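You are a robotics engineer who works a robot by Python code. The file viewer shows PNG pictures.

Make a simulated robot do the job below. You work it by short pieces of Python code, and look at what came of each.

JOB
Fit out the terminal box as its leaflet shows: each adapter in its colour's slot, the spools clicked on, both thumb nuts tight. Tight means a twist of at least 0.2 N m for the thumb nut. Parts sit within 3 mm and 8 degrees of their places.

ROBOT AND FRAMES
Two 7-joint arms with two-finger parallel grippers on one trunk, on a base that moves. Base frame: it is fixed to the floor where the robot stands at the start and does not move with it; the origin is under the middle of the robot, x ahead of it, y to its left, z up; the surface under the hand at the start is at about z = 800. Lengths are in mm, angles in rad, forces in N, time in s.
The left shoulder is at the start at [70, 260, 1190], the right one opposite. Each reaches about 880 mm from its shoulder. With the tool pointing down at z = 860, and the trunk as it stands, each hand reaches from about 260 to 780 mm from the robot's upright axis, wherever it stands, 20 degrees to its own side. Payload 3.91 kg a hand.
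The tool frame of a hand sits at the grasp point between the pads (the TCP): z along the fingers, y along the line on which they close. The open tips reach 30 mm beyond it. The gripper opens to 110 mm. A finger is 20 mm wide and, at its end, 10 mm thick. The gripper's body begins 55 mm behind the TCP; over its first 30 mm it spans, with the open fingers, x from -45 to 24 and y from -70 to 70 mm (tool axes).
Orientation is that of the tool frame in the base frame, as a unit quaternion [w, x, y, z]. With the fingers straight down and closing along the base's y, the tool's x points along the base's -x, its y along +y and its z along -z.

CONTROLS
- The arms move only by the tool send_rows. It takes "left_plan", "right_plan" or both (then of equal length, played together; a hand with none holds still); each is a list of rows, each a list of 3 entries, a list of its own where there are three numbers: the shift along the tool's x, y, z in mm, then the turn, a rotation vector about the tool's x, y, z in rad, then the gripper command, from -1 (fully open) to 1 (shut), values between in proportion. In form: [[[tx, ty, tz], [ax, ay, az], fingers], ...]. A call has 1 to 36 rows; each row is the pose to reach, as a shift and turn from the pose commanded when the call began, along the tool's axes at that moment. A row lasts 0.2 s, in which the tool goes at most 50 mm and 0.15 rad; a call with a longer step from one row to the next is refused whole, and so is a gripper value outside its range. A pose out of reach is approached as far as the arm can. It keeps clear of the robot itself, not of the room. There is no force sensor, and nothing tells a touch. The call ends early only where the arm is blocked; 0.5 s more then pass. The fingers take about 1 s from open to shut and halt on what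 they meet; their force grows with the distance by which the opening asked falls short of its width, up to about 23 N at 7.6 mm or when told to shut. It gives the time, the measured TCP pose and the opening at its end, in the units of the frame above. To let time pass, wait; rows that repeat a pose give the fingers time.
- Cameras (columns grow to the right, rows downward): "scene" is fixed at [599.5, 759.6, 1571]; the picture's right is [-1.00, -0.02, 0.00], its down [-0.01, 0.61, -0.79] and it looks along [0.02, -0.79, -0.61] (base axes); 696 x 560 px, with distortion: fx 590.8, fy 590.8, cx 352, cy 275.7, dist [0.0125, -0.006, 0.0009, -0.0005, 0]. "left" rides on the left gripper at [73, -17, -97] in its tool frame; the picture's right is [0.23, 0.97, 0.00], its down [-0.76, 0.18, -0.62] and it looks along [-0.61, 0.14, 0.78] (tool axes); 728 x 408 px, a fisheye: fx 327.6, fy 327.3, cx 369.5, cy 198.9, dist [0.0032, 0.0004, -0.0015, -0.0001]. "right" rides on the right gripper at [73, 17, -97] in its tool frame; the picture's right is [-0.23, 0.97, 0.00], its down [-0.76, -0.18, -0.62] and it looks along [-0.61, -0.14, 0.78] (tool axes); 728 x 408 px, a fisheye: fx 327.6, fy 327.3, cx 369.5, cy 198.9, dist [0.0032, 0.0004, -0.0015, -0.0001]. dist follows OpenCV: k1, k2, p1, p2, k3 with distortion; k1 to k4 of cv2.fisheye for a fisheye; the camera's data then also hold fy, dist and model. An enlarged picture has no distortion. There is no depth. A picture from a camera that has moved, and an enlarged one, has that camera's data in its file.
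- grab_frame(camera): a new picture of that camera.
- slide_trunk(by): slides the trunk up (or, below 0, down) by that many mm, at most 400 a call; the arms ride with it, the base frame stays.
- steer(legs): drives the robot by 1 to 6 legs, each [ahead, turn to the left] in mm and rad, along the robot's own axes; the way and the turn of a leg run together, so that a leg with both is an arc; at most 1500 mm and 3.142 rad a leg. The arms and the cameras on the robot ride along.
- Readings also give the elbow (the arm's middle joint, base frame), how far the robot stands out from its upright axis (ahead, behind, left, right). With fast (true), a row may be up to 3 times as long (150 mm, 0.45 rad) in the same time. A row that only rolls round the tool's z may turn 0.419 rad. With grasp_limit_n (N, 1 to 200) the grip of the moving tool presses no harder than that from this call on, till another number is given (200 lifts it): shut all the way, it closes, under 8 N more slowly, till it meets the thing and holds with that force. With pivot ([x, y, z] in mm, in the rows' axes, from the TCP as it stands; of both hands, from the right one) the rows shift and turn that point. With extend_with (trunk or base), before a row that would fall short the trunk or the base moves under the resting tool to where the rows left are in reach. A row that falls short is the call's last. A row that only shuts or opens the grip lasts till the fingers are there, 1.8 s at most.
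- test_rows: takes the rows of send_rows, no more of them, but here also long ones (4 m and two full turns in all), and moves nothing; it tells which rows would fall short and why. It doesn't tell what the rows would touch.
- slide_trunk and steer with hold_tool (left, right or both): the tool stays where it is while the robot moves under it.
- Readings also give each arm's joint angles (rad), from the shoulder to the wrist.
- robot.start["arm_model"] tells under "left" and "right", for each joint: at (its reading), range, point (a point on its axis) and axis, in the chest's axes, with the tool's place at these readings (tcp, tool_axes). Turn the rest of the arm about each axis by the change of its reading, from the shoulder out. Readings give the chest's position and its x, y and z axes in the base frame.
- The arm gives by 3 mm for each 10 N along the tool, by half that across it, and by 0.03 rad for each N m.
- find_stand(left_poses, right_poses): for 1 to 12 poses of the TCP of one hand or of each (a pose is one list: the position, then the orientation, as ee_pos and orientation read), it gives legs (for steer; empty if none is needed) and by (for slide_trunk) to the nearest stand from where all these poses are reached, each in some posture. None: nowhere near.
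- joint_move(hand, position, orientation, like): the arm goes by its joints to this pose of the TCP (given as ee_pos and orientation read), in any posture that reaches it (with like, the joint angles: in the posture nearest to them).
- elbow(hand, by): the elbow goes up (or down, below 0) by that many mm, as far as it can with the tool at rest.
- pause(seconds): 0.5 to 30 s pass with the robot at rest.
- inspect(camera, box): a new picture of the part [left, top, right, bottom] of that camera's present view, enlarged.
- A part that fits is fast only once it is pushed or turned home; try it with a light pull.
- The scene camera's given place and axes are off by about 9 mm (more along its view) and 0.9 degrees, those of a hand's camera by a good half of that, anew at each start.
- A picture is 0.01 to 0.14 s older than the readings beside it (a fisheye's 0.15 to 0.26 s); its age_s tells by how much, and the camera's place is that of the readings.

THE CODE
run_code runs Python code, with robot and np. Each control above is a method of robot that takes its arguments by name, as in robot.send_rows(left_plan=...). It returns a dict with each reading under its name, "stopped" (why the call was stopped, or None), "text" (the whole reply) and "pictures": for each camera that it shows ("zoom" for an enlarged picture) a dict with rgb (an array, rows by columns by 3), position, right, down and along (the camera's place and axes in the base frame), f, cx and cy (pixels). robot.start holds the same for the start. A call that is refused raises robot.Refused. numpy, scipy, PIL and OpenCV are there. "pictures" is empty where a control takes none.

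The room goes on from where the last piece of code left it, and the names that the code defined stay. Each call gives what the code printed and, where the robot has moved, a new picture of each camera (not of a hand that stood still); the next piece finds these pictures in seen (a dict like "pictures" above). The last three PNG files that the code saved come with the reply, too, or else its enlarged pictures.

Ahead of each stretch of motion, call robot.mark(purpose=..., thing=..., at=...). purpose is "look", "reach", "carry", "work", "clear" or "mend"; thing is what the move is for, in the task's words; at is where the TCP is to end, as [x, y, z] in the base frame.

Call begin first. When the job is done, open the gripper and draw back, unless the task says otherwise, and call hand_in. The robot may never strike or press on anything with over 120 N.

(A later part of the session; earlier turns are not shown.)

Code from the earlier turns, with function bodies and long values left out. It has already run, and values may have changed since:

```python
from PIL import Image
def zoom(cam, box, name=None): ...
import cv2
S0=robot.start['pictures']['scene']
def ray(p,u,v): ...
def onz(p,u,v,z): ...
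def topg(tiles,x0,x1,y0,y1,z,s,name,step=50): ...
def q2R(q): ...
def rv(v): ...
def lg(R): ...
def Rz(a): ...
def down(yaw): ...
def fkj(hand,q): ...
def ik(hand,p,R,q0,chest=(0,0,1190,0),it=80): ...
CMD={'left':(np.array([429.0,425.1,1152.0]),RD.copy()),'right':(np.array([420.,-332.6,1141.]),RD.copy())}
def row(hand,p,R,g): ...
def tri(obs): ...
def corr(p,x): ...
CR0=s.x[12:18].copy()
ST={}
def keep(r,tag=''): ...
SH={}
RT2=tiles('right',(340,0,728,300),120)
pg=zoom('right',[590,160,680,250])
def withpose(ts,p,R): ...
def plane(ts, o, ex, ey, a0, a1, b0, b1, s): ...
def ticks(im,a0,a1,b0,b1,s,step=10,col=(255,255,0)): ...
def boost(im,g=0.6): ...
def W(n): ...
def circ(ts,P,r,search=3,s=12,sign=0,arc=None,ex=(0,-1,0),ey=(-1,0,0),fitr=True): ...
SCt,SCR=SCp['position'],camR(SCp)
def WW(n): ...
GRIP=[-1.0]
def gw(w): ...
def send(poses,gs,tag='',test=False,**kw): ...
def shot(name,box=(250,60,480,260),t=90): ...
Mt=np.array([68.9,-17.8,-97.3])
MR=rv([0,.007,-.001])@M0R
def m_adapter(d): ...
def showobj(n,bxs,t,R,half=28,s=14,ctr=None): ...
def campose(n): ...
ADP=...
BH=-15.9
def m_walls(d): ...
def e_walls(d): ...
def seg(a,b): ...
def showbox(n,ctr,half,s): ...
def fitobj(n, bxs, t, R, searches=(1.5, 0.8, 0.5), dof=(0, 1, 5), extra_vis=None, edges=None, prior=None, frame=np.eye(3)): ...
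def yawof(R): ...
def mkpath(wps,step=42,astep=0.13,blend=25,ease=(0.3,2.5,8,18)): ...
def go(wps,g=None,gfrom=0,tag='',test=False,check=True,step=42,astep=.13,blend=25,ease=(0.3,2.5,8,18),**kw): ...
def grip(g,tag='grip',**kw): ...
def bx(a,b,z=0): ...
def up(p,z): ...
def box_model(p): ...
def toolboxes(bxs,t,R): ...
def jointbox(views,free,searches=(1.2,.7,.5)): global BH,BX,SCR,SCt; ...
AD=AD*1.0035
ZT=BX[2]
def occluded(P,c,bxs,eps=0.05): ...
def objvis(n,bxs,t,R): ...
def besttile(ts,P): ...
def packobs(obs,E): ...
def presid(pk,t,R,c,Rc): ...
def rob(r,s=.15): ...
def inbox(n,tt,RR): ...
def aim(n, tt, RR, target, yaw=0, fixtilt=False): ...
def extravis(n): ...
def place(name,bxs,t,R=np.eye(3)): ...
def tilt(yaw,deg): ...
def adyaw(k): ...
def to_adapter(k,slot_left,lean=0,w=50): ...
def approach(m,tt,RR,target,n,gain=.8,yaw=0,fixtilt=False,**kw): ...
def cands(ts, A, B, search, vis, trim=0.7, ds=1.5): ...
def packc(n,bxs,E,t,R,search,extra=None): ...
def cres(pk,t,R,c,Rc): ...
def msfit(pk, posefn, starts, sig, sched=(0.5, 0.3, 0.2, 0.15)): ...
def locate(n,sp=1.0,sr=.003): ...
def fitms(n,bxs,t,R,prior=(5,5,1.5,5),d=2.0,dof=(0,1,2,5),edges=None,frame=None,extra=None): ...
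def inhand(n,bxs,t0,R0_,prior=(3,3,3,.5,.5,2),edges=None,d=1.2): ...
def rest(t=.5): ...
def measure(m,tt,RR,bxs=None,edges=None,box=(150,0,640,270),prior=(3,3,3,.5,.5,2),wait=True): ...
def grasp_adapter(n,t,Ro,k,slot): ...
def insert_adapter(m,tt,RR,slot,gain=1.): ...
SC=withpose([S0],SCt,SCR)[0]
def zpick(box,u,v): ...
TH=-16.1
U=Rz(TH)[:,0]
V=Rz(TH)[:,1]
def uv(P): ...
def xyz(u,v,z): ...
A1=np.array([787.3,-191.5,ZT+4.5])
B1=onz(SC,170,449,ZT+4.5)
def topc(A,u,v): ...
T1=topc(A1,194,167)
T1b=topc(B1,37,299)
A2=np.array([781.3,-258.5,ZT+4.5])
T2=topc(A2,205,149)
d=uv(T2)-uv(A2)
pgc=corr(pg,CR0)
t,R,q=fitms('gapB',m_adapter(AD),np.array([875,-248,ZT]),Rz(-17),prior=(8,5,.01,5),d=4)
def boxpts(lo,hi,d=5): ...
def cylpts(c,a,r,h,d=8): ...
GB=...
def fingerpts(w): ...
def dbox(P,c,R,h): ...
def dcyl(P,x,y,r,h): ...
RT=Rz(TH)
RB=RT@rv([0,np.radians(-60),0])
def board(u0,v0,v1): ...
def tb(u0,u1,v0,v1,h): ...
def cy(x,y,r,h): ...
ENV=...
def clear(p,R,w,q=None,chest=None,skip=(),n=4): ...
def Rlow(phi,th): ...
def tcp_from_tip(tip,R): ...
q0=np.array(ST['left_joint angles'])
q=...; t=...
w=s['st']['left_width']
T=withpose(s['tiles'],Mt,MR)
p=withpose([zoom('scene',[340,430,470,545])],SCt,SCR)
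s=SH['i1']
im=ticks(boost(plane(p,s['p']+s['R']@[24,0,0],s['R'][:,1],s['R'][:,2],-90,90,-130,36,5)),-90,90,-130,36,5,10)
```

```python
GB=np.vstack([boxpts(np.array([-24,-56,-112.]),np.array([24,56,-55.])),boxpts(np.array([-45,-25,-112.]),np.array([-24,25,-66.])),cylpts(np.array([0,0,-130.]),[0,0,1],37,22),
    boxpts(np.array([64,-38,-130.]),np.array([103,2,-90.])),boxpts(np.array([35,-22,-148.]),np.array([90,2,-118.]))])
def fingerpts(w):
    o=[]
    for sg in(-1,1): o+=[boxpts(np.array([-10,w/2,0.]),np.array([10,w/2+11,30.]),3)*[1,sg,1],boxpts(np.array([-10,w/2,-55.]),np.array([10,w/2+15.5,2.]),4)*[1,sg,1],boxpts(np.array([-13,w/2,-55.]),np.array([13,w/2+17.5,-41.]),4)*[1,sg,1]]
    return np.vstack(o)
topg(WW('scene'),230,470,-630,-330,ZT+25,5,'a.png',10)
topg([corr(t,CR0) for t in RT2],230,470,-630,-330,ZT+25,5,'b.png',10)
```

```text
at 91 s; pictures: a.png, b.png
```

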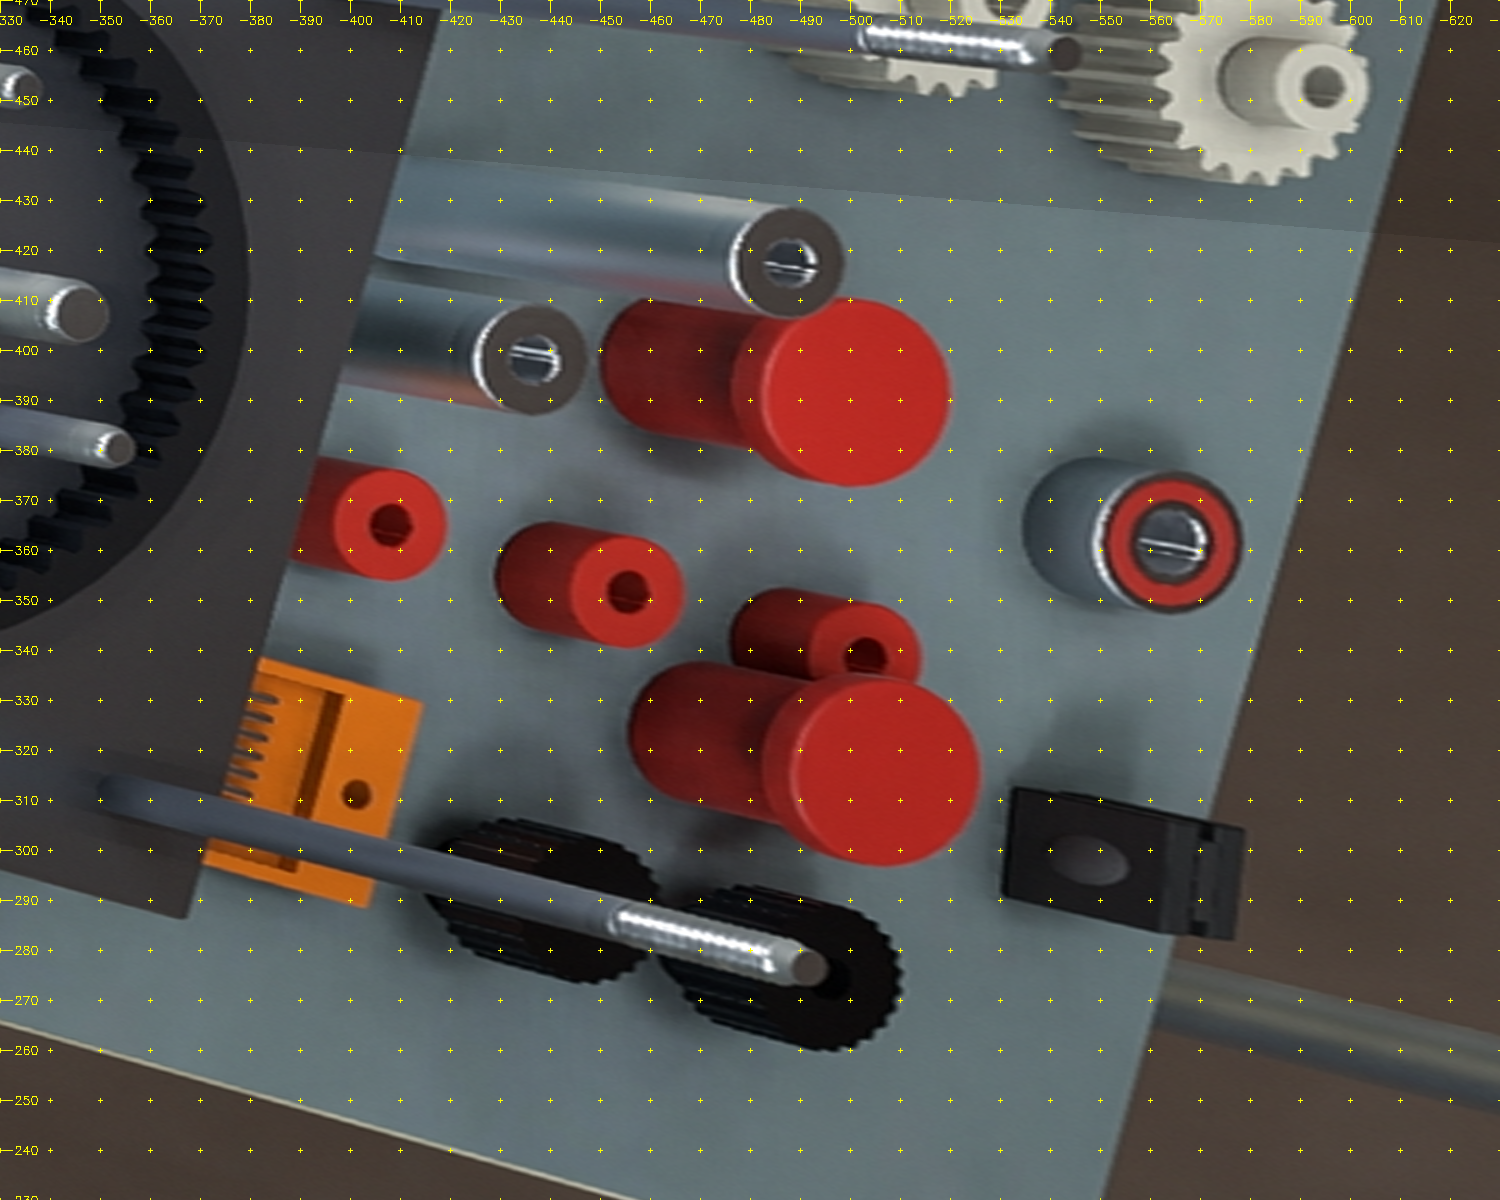

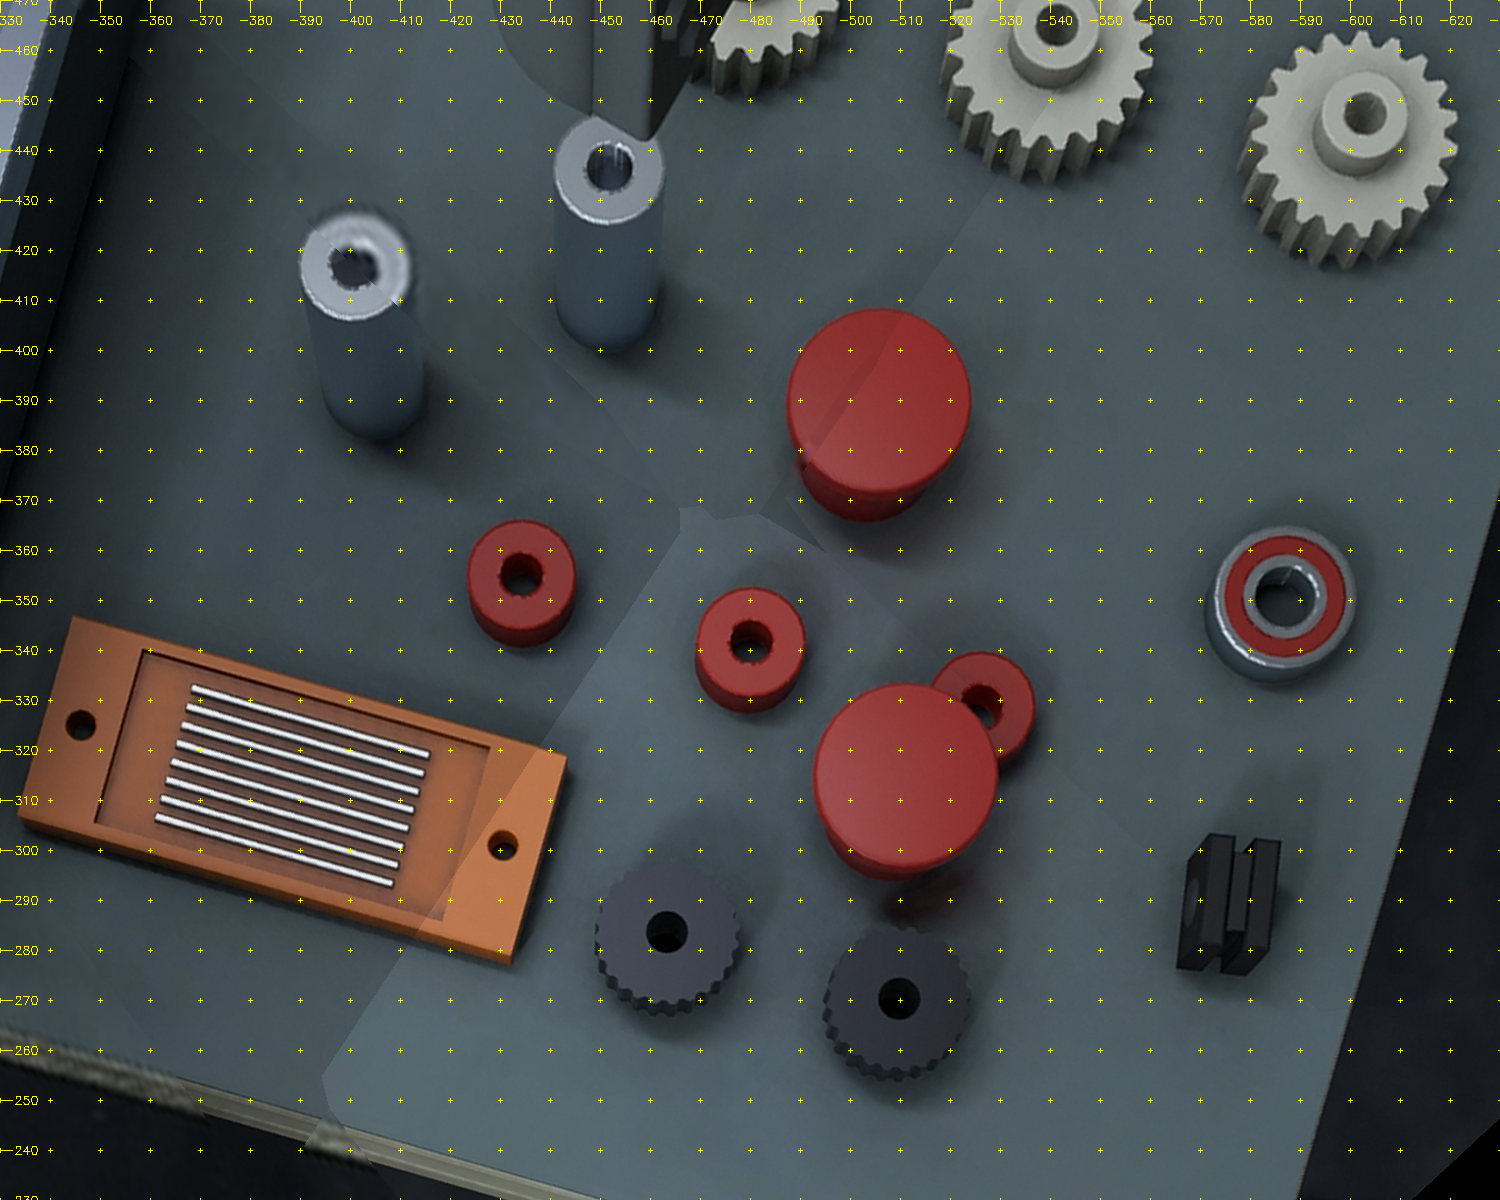

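```python
def chest_now():
    C=np.array(ST['chest axes']); return np.array([0,0,ST['chest position'][2],np.degrees(np.arctan2(C[0,1],C[0,0]))])
def emul(wps,hd,dz=0,shift=(0,0),step=90,astep=.4):
    # test rows as if the base stood at heading hd / shifted / trunk moved, hand riding along
    ch=chest_now(); Tr=Rz(ch[3]-hd); P=[(Tr@(np.array(p,float)-[shift[0],shift[1],dz]),Tr@R) for p,R in wps]
    rows=[row('left',p,R,0) for p,R in P]
    return robot.test_rows(left_plan=rows)['text']
Rg=Rlow(TH,60); p1=tcp_from_tip(xyz(905,1.5,9.7),Rg); pp=p1-130*Rg[:,2]; Rb=down(BH-90)
def ride(hd,dz):
    ch=chest_now(); return Rz(hd-ch[3])@CMD['left'][0]+[0,0,dz],Rz(hd-ch[3])@CMD['left'][1]
for hd,dz in((-58,0),(-64,0),(-70,0),(-64,50),(-64,-50)):
    p0,R0_=ride(hd,dz); st=[(up(p0,915+dz),R0_)]
    print(hd,dz)
    print('  gap  ',emul(st+[(pp+[0,0,20],Rg),(pp,Rg),(p1,Rg),(pp,Rg),((690,-110,930),Rb),(up(bx(-30,62.5),912),Rb),(up(bx(-30,62.5),848),Rb)],hd,dz))
    print('  spool',emul(st+[((480,-200,990),Rb),((391,-502,990),Rb),((391,-502,840),Rb),((315,-508,840),Rb),((294,-572,835),down(-190)),((317,-386,833),tilt(-106,12)),((330,-400,990),Rb),((480,-100,990),Rb)],hd,dz))
    print('  box  ',emul(st+[(up(bx(42,80),912),Rb),(up(bx(42,80),840),Rb),(up(bx(42,-80),840),Rb),(up(bx(-83,-75),850),Rb),(up(bx(-83,75),850),Rb)],hd,dz))
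```

```text
-58 0
  gap   every row is in reach
  spool left hand would fall short: row 6, 7 (row 6: joint 2, 3 at its end (1 is at the shoulder); short by 44.0 mm and 0.942 rad; another posture of the arm reaches the last pose; with extend_with the robot looks for a place from which the rows are in reach)
  box   every row is in reach
-64 0
  gap   every row is in reach
  spool left hand would fall short: row 6, 9 (row 6: joint 3 at its end (1 is at the shoulder); short by 15.0 mm and 0.279 rad; another posture of the arm reaches the last pose; with extend_with the robot looks for a place from which the rows are in reach)
  box   every row is in reach
-70 0
  gap   every row is in reach
  spool left hand would fall short: row 9 (row 9: joint 3, 4 at its end (1 is at the shoulder); short by 86.0 mm and 0.0 rad; the last pose is in reach with the trunk moved by 50.0 mm; with extend_with the robot looks for a place from which the rows are in reach)
  box   every row is in reach
-64 50
  gap   every row is in reach
  spool left hand would fall short: row 6, 7 (row 6: joint 3 at its end (1 is at the shoulder); short by 35.0 mm and 0.75 rad; another posture of the arm reaches the last pose; with extend_with the robot looks for a place from which the rows are in reach)
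  box   every row is in reach
-64 -50
  gap   every row is in reach
  spool left hand would fall short: row 9 (row 9: joint 3, 4 at its end (1 is at the shoulder); short by 64.0 mm and 0.0 rad; the last pose is in reach with the trunk moved by 50.0 mm; with extend_with the robot looks for a place from which the rows are in reach)
  box   every row is in reach
at 91 s; pictures: scene
```

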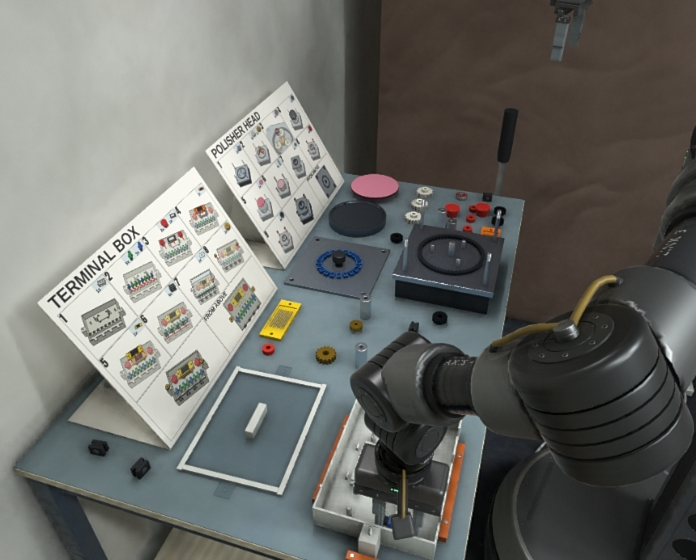

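```python
for hd,dz in((-68,0),(-68,30),(-70,20)):
    p0,R0_=ride(hd,dz); st=[(up(p0,915+dz),R0_)]; print(hd,dz)
    print('  far  ',emul(st+[((620,-250,940),Rb),((500,-450,940),Rb),((391,-502,940),Rb),((391,-502,840),Rb),((315,-508,840),Rb),((294,-572,835),down(-190)),((317,-386,833),tilt(-106,12)),((317,-386,990),tilt(-106,12)),((560,-250,990),Rb),((630,0,960),Rb)],hd,dz))
    print('  split',emul(st+[((560,100,900),down(-196)),((531,57,880),down(-196)),((531,57,833),down(-196)),((560,100,910),down(-170)),(up(bx(42,0),910),Rb),((765,-95,900),Rb),((765,-95,833),Rb)],hd,dz))
    print('  grom ',emul(st+[((540,-60,900),Rb),((508,-62,880),Rb),((508,-62,835),Rb),((530,-40,915),Rb),((540,130,915),Rb),(up(bx(-83,-75),890),Rb),(up(bx(-83,-75),850),Rb),(up(bx(-83,-25),890),Rb)],hd,dz))
ch=(0,0,1284,-68)
for phi,u_,v_ in((-16,760,42),(-45,735,75),(-60,715,90),(-75,715,90),(-106,709,84)):
    R=Rlow(phi,60); dirv=Rz(phi)[:,0]; c=xyz(u_,v_,0); p=tcp_from_tip(c-4*dirv+[0,0,9.7],R)
    q=np.array([1.344,0.838,-2.523,1.19,-0.241,-0.838,-0.24])
    for t in np.linspace(0,1,10): q,e=ik('left',pp+t*(p-pp),Rg@rv(t*lg(Rg.T@R)),q,ch)
    R2=down(phi-90); 
    print(phi,u_,v_,q,round(e,1),clear(p,R,22,q,ch,n=5),'regrip',clear(c+[0,0,31.2],R2,50))
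```

```text
-68 0
  far   every row is in reach
  split every row is in reach
  grom  every row is in reach
-68 30
  far   left hand would fall short: row 7 (row 7: joint 3 at its end (1 is at the shoulder); short by 7.0 mm and 0.105 rad; another posture of the arm reaches the last pose; with extend_with the robot looks for a place from which the rows are in reach)
  split every row is in reach
  grom  every row is in reach
-70 20
  far   every row is in reach
  split every row is in reach
  grom  every row is in reach
-16 760 42 [ 1.284  1.073 -2.546  1.773  0.092 -1.348 -0.497] 0.0 [('sp2', -6.8), ('table', 1.0), ('ytray', 3.0), ('plate', 4.0), ('st2', 8.1)] regrip [('table', 1.2), ('foot1', 13.0), ('leaf1', 13.5), ('ytray', 15.0)]
-45 735 75 [ 0.938  1.254 -2.546  1.691  1.15  -0.715 -1.53 ] 0.0 [('table', 1.0), ('ytray', 1.3), ('nut2', 4.9), ('sp2', 8.5), ('sp1', 14.9)] regrip [('ytray', -3.8), ('table', 1.2), ('plate', 32.8), ('foot1', 37.7)]
-60 715 90 [ 0.854  1.312 -2.546  1.601  1.188 -0.386 -1.582] 0.0 [('table', 1.0), ('gear', 6.2), ('sp1', 9.7), ('ytray', 14.2), ('nut2', 17.4)] regrip [('ytray', -3.8), ('table', 1.2), ('plate', 41.8), ('nut2', 55.1)]
-75 715 90 [ 0.835  1.324 -2.546  1.418  1.169 -0.077 -1.541] 0.0 [('table', 1.0), ('gear', 6.2), ('ytray', 10.4), ('sp1', 16.3), ('nut2', 30.7)] regrip [('table', 1.2), ('ytray', 1.7), ('plate', 38.0), ('nut2', 62.6)]
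-106 709 84 [ 0.565  1.178 -2.357  0.737  1.398  0.471 -1.248] 0.0 [('table', 1.0), ('ytray', 9.6), ('red', 12.7), ('gear', 18.9), ('lid', 40.0)] regrip [('table', 1.2), ('ytray', 23.0), ('plate', 32.0), ('leaf1', 56.2)]
at 91 s; pictures: scene
```

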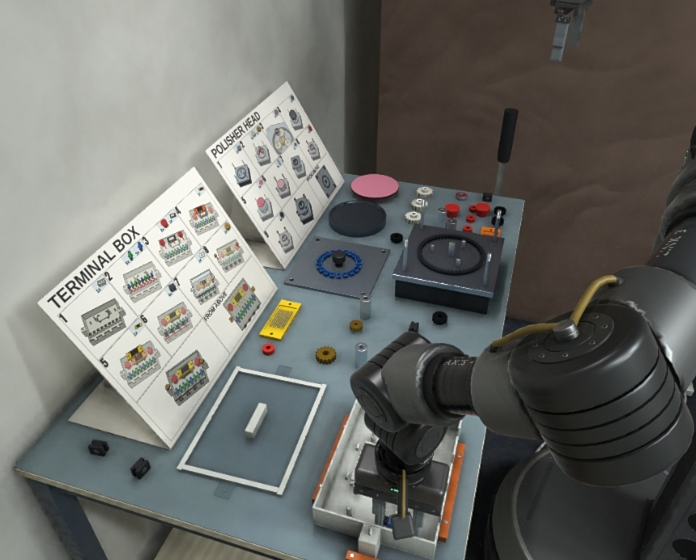

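```python
robot.mark(purpose='clear',thing='blue adapter',at=list(up(CMD['left'][0],920)))
grip(gw(50),'open')
p0,R0_=CMD['left']; go([(up(p0,920),R0_)],ease=(8,),tag='lift')
def turn(deg,legs=None):
    before=chest_now(); eb=np.array(ST['left_ee_pos']); 
    r=keep(robot.steer(legs=legs or [[0,float(np.radians(deg))]]),'steer'); print(r['text'])
    CMD['left']=(np.array(r['left_ee_pos']),q2R(r['left_orientation']))
    return r
robot.mark(purpose='reach',thing='green adapter',at=list(p1))
cb4=CMD['left']; h0=chest_now()[3]
turn(-38.8); h1=chest_now()[3]
print(h0,h1,'predicted',Rz(h1-h0)@cb4[0],'read',CMD['left'][0])
```

```text
open t 91.4 cmd [551.841 337.61  849.736] err [-0.041  1.19   0.264] [ 5.  4. -2.] w 50.0 q [1.349, 1.468, -2.005, 1.833, -0.941, -0.182, 0.564] chest 1284.2
lift t 92.5 cmd [551.841 337.61  920.   ] err [ 0.359  1.39  -0.4  ] [ 2.  1. -0.] w 50.0 q [1.473, 1.564, -1.862, 1.948, -1.21, -0.141, 0.609] chest 1283.8
clock: 95.1
left_ee_pos: [641.8, -88.2, 919.6]
left_orientation: [-0.002, 0.954, 0.3, 0.001]
left_width: 50.0
left_joint angles: [1.471, 1.564, -1.861, 1.946, -1.211, -0.141, 0.611]
left_elbow: [632.4, 126.3, 1271.4]
right_ee_pos: [-165.2, -510.6, 1229.4]
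right_orientation: [0.0, 0.571, 0.821, 0.0]
right_width: 110.1
right_joint angles: [-0.375, 2.548, 0.508, 2.149, -0.925, 0.654, 2.822]
right_elbow: [-356.4, -358.4, 1573.8]
trunk travel left (down, up): [-794.0, 146.0]
robot x, y, heading: [-4.7, 1.4, -1.212]
stands out: [472.0, 284.0, 703.0, 539.0]
chest position: [-0.9, -0.5, 1284.6]
chest axes: [[0.3497, -0.9369, -0.0002], [0.9369, 0.3497, 0.0003], [-0.0002, -0.0003, 1.0]]
-30.193333839138614 -69.53179979095071 predicted [640.814 -88.7   920.   ] read [641.8 -88.2 919.6]
at 95 s; pictures: scene, right, left
```

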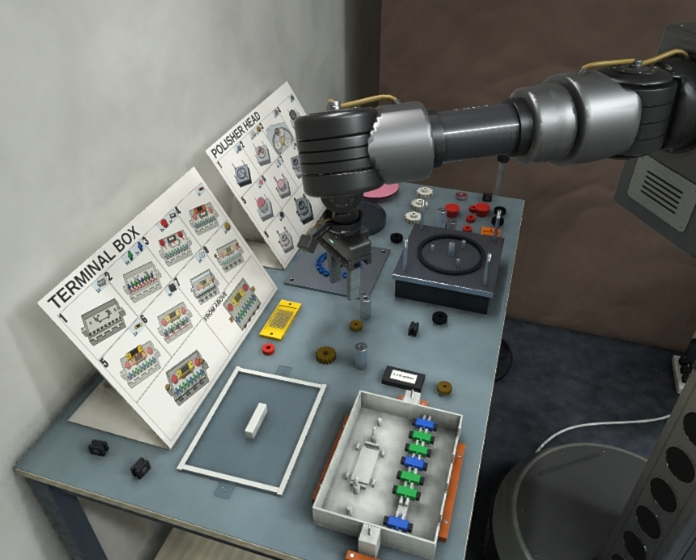

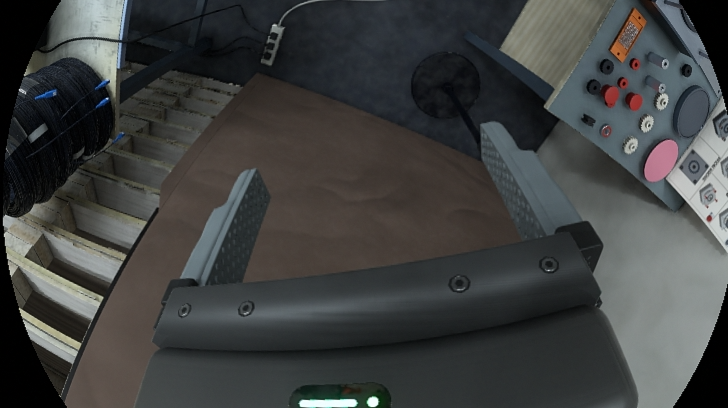

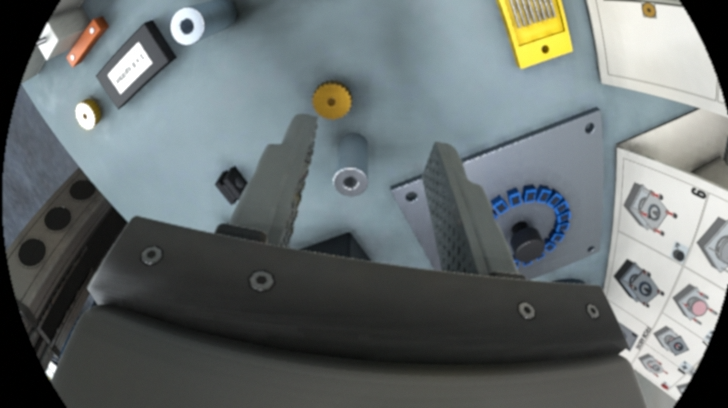

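```python
CMD['left']=(Rz(h1-h0)@cb4[0],Rz(h1-h0)@cb4[1])
def pathclear(wps,w,skip=(),**kw):
    ps=mkpath(wps,**kw); q=np.array(ST['left_joint angles']); ch=chest_now(); worst={}
    for p,R,_ in ps:
        q,e=ik('left',p,R,q,ch)
        for k,d in clear(p,R,w,q,ch,skip,3): worst[k]=min(worst.get(k,1e9),d)
    print(len(ps),'rows; least clearances',sorted(worst.items(),key=lambda a:a[1])[:5],'end q',q)
pp=p1-100*Rg[:,2]
wps=[(pp-60*Rg[:,2]+[0,0,15],tilt(TH-180,45)),(pp,Rg)]
pathclear(wps,50); go(wps,g=gw(21),test=True)
```

```text
15 rows; least clearances [('leaf1', 19.9), ('leaf2', 31.0), ('knob', 42.0), ('st2', 46.2), ('sp2', 48.5)] end q [ 1.308  1.194 -2.239  1.713 -0.2   -1.212 -0.537]
15 rows: every row is in reach
at 95 s; pictures: scene
```

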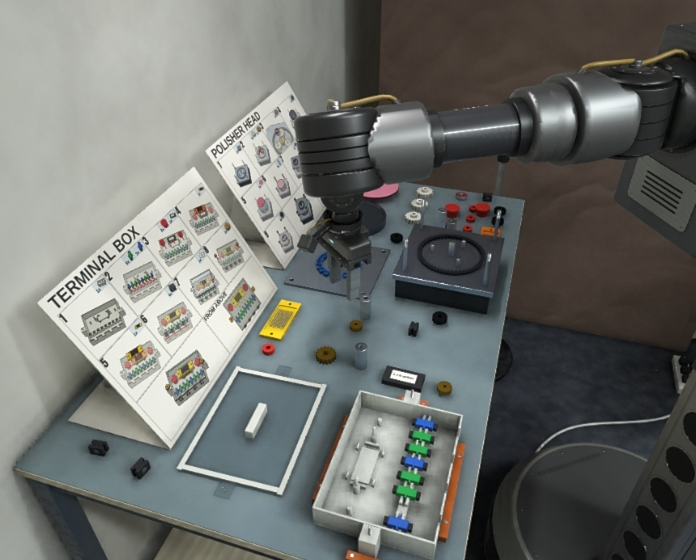

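```python
go(wps,g=gw(21),tag='pre gap'); rest()
shot('g1',(150,0,640,280),90)
print(clear(*CMD['left'],21,np.array(ST['left_joint angles']),chest_now()))
def tview(n,z,u0,u1,v0,v1,s,step=10):
    im=boost(plane(WW(n),xyz(0,0,z),-V,-U,-v1,-v0,-u1,-u0,s),.8).copy()
    for b in np.arange(np.ceil(v0/step)*step,v1,step):
        x=int(round((v1-b)*s)); cv2.putText(im,'%g'%b,(x-8,12),0,0.38,(255,255,0),1)
        for a in np.arange(np.ceil(u0/step)*step,u1,step): cv2.drawMarker(im,(x,int(round((u1-a)*s))),(255,0,255),cv2.MARKER_CROSS,4,1)
    for a in np.arange(np.ceil(u0/step)*step,u1,step): cv2.putText(im,'%g'%a,(1,int((u1-a)*s)+4),0,0.38,(255,255,0),1)
    return im
Image.fromarray(tview('g1',9.6,800,960,-60,60,7)).save('a.png')
```

```text
pre gap t 98.5 cmd [ 761.753 -218.308  877.145] err [ 0.547 -0.092 -0.645] [ 7.  1. -4.] w 20.7 q [1.295, 1.203, -2.225, 1.716, -0.18, -1.211, -0.571] chest 1284.6
[('leaf1', 22.9), ('leaf2', 33.1), ('knob', 42.0), ('plate', 44.3)]
at 99 s; pictures: scene, left, a.png
```

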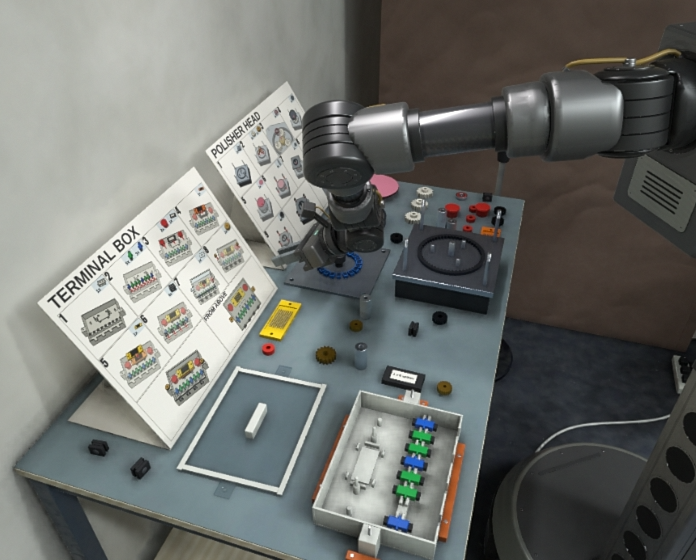

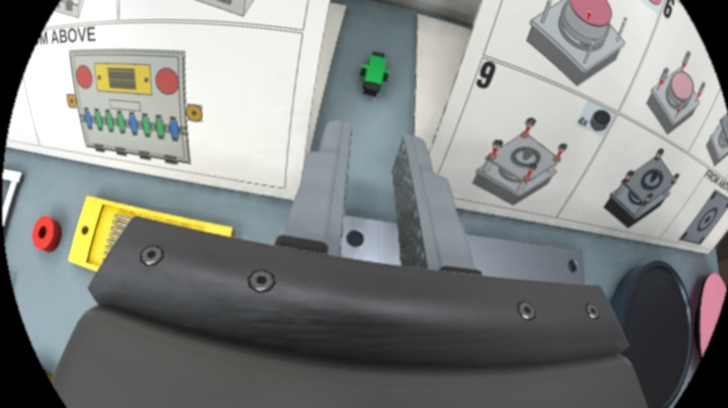

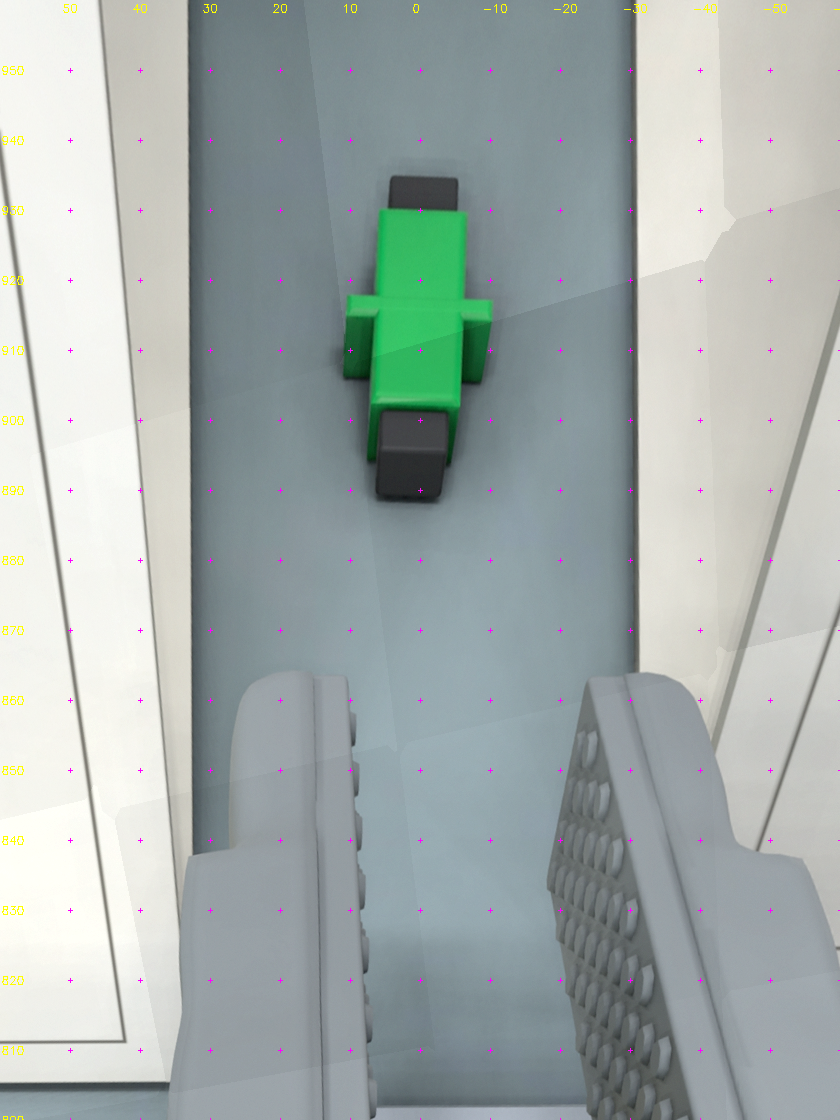

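```python
t,R,q=fitms('g1',m_adapter(AD),xyz(916,.3,0),Rz(TH-2),prior=(5,5,1,5),d=2); print(uv(t),yawof(R),q); GAP=(t,R)
o=xyz(809.5,34.3,4.5); ex=-V; ey=-RB[:,0]
for off in(-2,0,2):
    ims=[cv2.cvtColor(plane(WW(n),o+off*RB[:,2],ex,ey,-110,8,-100,5,5),cv2.COLOR_RGB2GRAY) for n in('g1','hB3','scene')]
    sub=[cv2.GaussianBlur(i[200:490,130:540].astype(np.float32),(0,0),1.5) for i in ims]; sub=[i-cv2.GaussianBlur(i,(0,0),10) for i in sub]
    print(off,[np.round(np.array(cv2.phaseCorrelate(sub[0],s_,cv2.createHanningWindow(sub[0].shape[::-1],cv2.CV_32F))[0])/5,2) for s_ in sub[1:]])
    if off==0: Image.fromarray(np.hstack([np.dstack(ims),np.dstack([ims[0]]*3)])).save('a.png')
im=boost(plane(WW('g1'),xyz(822.3,-31.7,4.5),ex,ey,-8,60,-100,5,5)); Image.fromarray(ticks(im,-8,60,-100,5,5,10)).save('b.png')
```

```text
[916.037   0.161   0.003] -18.44544775054626 (163, np.float64(0.77), [np.float64(0.27)])
-2 [array([ 1.15, -1.51]), array([4.12, 0.06])]
0 [array([-0.38, -1.51]), array([ 0.48, -1.23])]
2 [array([-2.04, -1.47]), array([-2.56, -1.19])]
at 99 s; pictures: a.png, b.png
```

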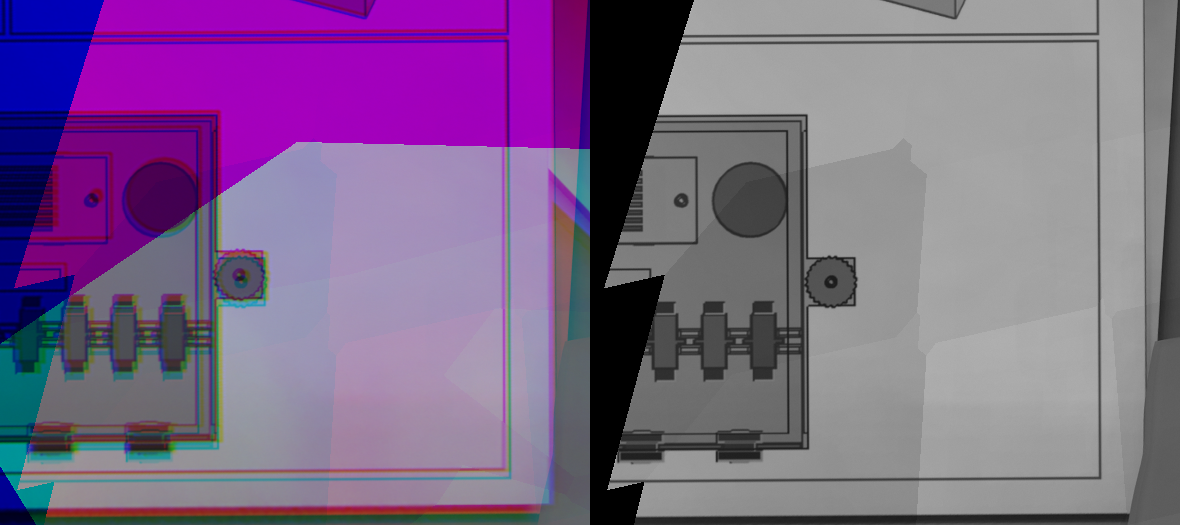

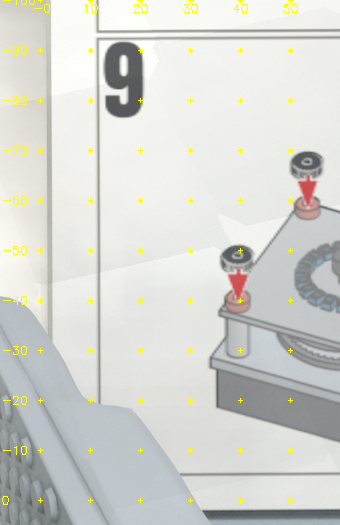

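```python
s=SH['g1']; print('reading vs cmd',s['p']-s['cmd'][0],1e3*lg(s['R']@s['cmd'][1].T))
dR=Rg@s['R'].T
tipT=xyz(907.5,0.4,10.2); pT=tipT-30*Rg[:,2]+(s['cmd'][0]-s['p']); RT_=dR@s['cmd'][1]
robot.mark(purpose='reach',thing='green adapter',at=list(pT))
ps=[(pT-k*Rg[:,2],RT_) for k in (90,72,54,38,25,15,8,4,1.5,0)]
print(robot.test_rows(left_plan=[row('left',p,R,GRIP[0]) for p,R in ps])['text'])
send(ps,[GRIP[0]]*len(ps),'in gap'); rest()
shot('g2',(230,40,520,260),80)
t,R,q=fitms('g2',m_adapter(AD),*GAP,prior=(5,5,1,5),d=2); print(uv(t),yawof(R),q); s=SH['g2']
print('tip rel. adapter (u,v,z)',uv(s['p']+30*s['R'][:,2])-uv(t))
Image.fromarray(showobj('g2',m_adapter(AD),t,R,(45,36),12)).save('a.png')
```

```text
reading vs cmd [ 0.229  0.686 -0.837] [ 5.87  -0.432 -3.993]
every row is in reach
in gap t 101.2 cmd [ 846.828 -244.76   828.481] err [ 1.472  1.56  -0.581] [ 2.  1. -1.] w 20.7 q [1.134, 1.052, -2.152, 1.229, -0.099, -0.888, -0.572] chest 1283.7
[916.021   0.543   0.159] -18.58281264544907 (163, np.float64(0.74), [np.float64(0.29)])
tip rel. adapter (u,v,z) [-8.023  1.06   9.824]
at 102 s; pictures: scene, left, a.png
```

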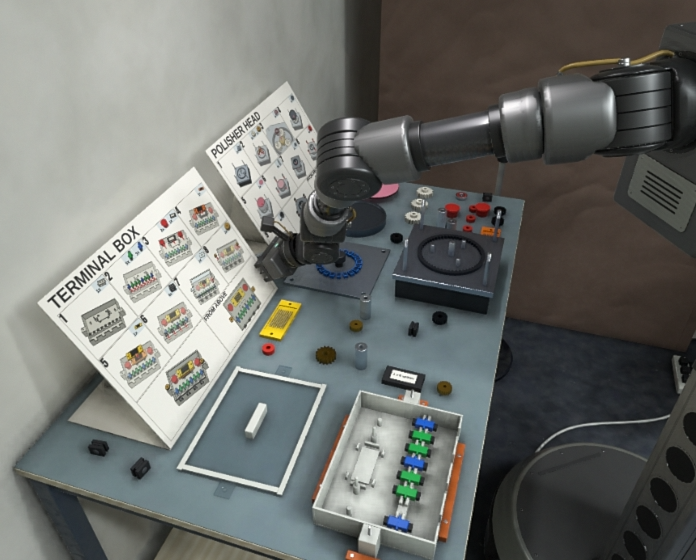

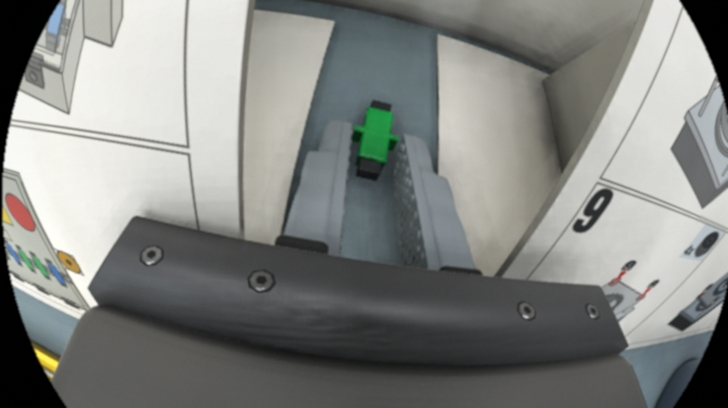

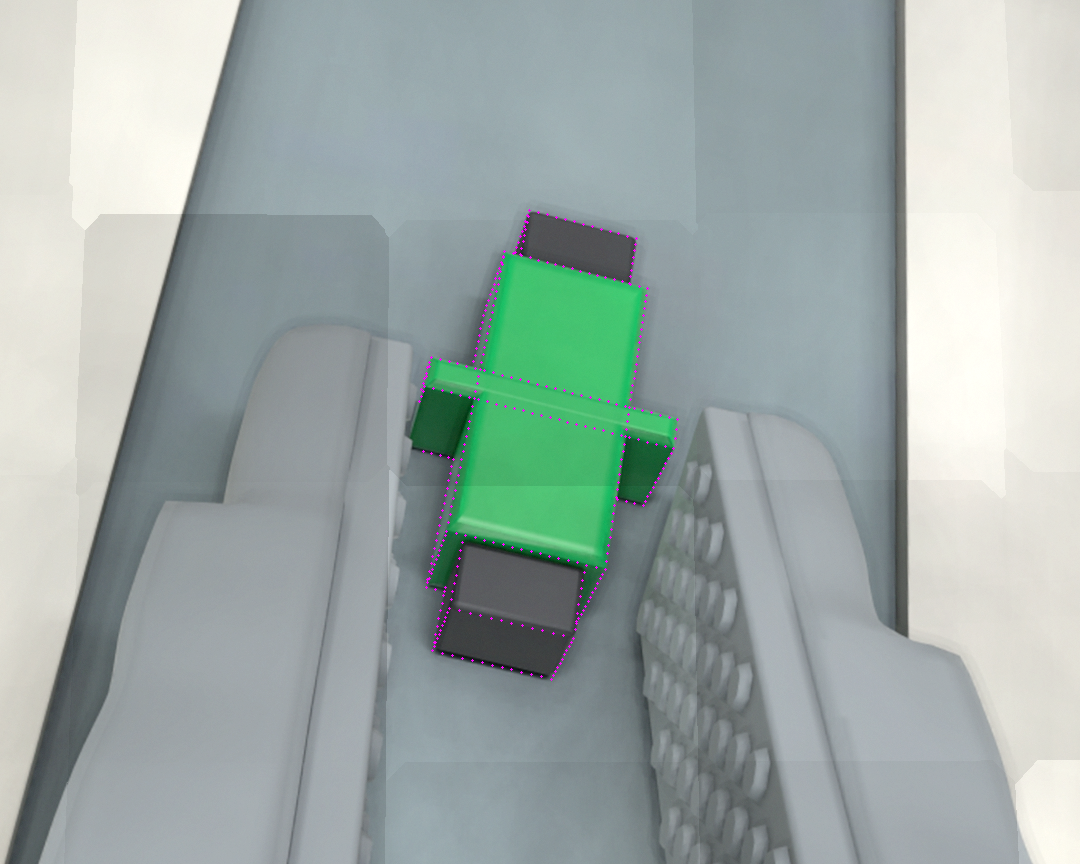

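```python
p0,R0_=CMD['left']
grip(1,'close')
if not 10<ST['left_width']<14: raise RuntimeError('grip')
robot.mark(purpose='carry',thing='green adapter',at=list(xyz(690,90,30)))
ps=[(p0-k*Rg[:,2]+[0,0,z],R0_) for k,z in ((3,1),(12,2),(30,2),(55,2),(80,2),(100,2),(110,2))]
send(ps,[1]*len(ps),'out')
shot('g3',(290,60,470,220),80)
s2=SH['g2']; tt0=s2['R'].T@(t-s2['p']); tt0[1]=0; RR0=Rg.T@Rz(TH)
tt,RR=inhand('g3',m_adapter(AD),tt0,RR0,prior=(3,3,3,3,5,3)); s=SH['g3']
print('tilt of adapter',np.degrees(lg(Rz(TH).T@s['R']@RR)))
Image.fromarray(showobj('g3',m_adapter(AD),s['p']+s['R']@tt,s['R']@RR,(40,32),10)).save('a.png')
```

```text
close t 102.5 cmd [ 846.828 -244.76   828.481] err [ 1.472  1.56  -0.781] [4. 1. 0.] w 11.9 q [1.134, 1.052, -2.152, 1.229, -0.099, -0.887, -0.571] chest 1283.7
out t 104.4 cmd [ 755.301 -218.343  885.481] err [ 1.999  0.643 -1.381] [3. 1. 2.] w 11.9 q [1.23, 1.234, -2.114, 1.749, -0.173, -1.237, -0.625] chest 1283.7
inhand g3 [-4.278  0.571 42.013] [-3.182 -1.198 -0.706] (88, np.float64(0.68), [np.float64(0.67)])
tilt of adapter [-2.404  1.095 -2.104]
at 104 s; pictures: scene, left, a.png
```

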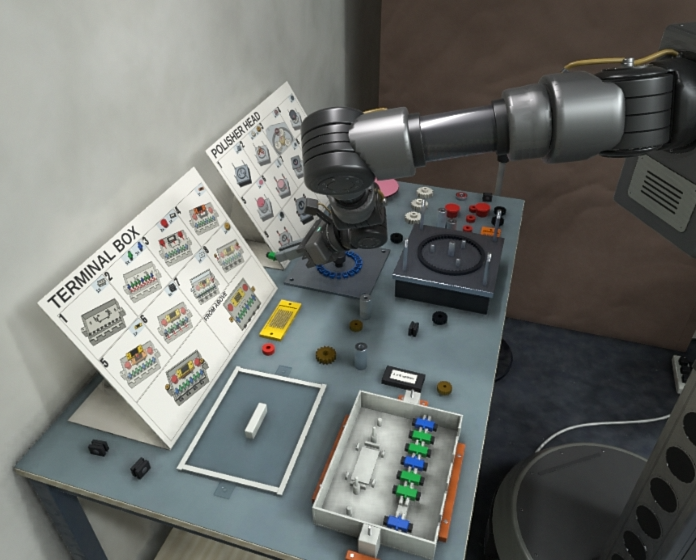

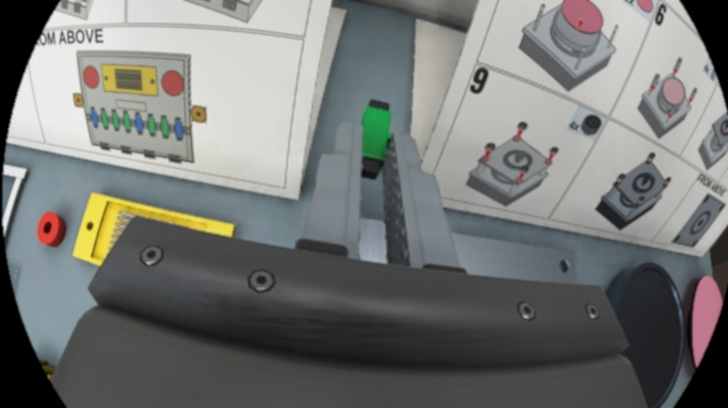

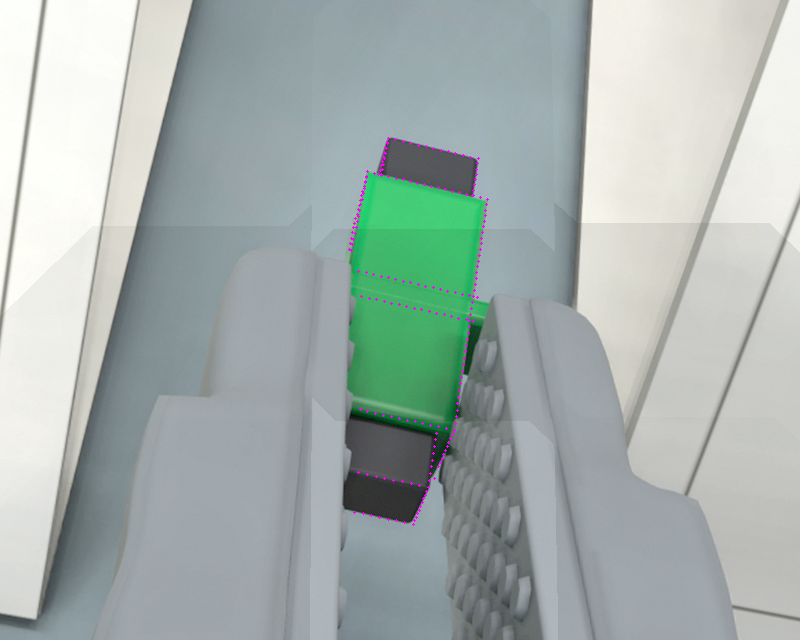

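```python
Rs=Rlow(-60,52); C8=np.array([[x,y,z] for lo,hi in m_adapter(AD) for x in(lo[0],hi[0]) for y in(lo[1],hi[1]) for z in(lo[2],hi[2])])
low=((C8@RR.T+tt)@Rs.T)[:,2].min(); ctr=xyz(697,85,0); pS=ctr-Rs@tt; pS[2]=ZT+0.8-low+0.8
print(pS,'finger low',(fingerpts(12)@Rs.T+pS)[:,2].min()-ZT)
p0,R0_=CMD['left']
wps=[(p0-45*U+[0,0,12],Rlow(-25,56)),(pS+[0,0,55],Rs),(pS,Rs)]
pathclear(wps,22,step=35); go(wps,test=True,step=35)
```

```text
[678.493 -84.946 835.783] finger low 6.9879296443185694
12 rows; least clearances [('table', 7.0), ('sp1', 16.5), ('gear', 26.0), ('nut2', 28.8), ('st2', 38.1)] end q [ 0.983  1.449 -2.546  1.78   0.945 -0.38  -1.633]
12 rows: every row is in reach
at 104 s; pictures: scene
```

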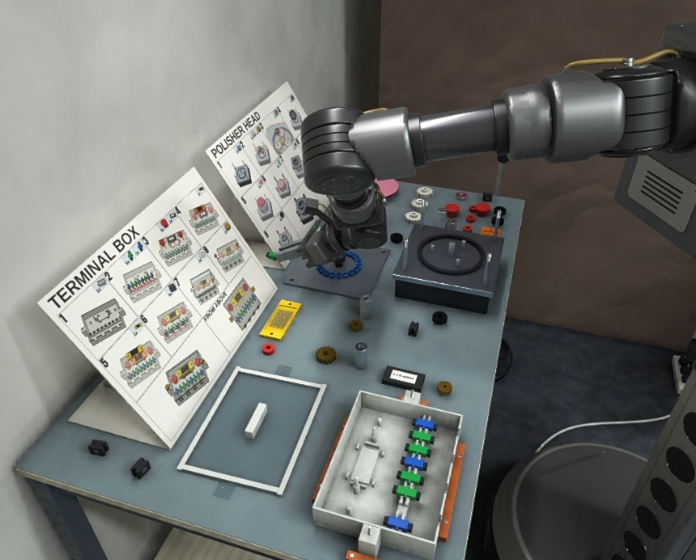

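```python
Rs=Rlow(-60,55); low=((C8@RR.T+tt)@Rs.T)[:,2].min(); pS=ctr-Rs@tt; pS[2]=ZT+0.8-low
wps=[(p0-45*U+[0,0,12],Rlow(-25,57)),(pS+[0,0,55],Rs),(pS,Rs)]
pathclear(wps,22,step=35)
robot.mark(purpose='carry',thing='green adapter',at=list(pS))
go(wps,step=35,tag='lay')
robot.mark(purpose='clear',thing='green adapter',at=list(pS+[0,0,45]))
grip(gw(50),'open'); rest()
shot('g4',(270,50,480,230),85); s=SH['g4']
t0_=s['p']+s['R']@tt; t0_[2]=ZT
t,R,q=fitms('g4',m_adapter(AD),t0_,Rz(-62),prior=(5,5,1,5),d=3); print(t,uv(t),yawof(R),q)
Image.fromarray(showobj('g4',m_adapter(AD),t,R,(45,36),10)).save('a.png')
ADP['G5']=np.array([t[0],t[1],yawof(R)])
```

```text
12 rows; least clearances [('table', 4.8), ('sp1', 7.5), ('gear', 18.7), ('st2', 37.1), ('sp2', 42.4)] end q [ 0.898  1.397 -2.546  1.738  1.085 -0.392 -1.64 ]
lay t 107.0 cmd [677.749 -83.657 832.611] err [ 1.651  1.057 -0.911] [5. 2. 1.] w 11.9 q [0.621, 1.443, -2.189, 1.749, 1.002, -0.358, -1.672] chest 1282.3
open t 107.8 cmd [677.749 -83.657 832.611] err [ 1.851  1.157 -1.211] [5. 2. 1.] w 49.6 q [0.621, 1.442, -2.19, 1.747, 1.002, -0.358, -1.67] chest 1282.3
[ 695.206 -110.155  802.316] [698.487  86.957  -0.129] -62.024977313851 (173, np.float64(0.74), [np.float64(0.56)])
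at 108 s; pictures: scene, left, a.png
```

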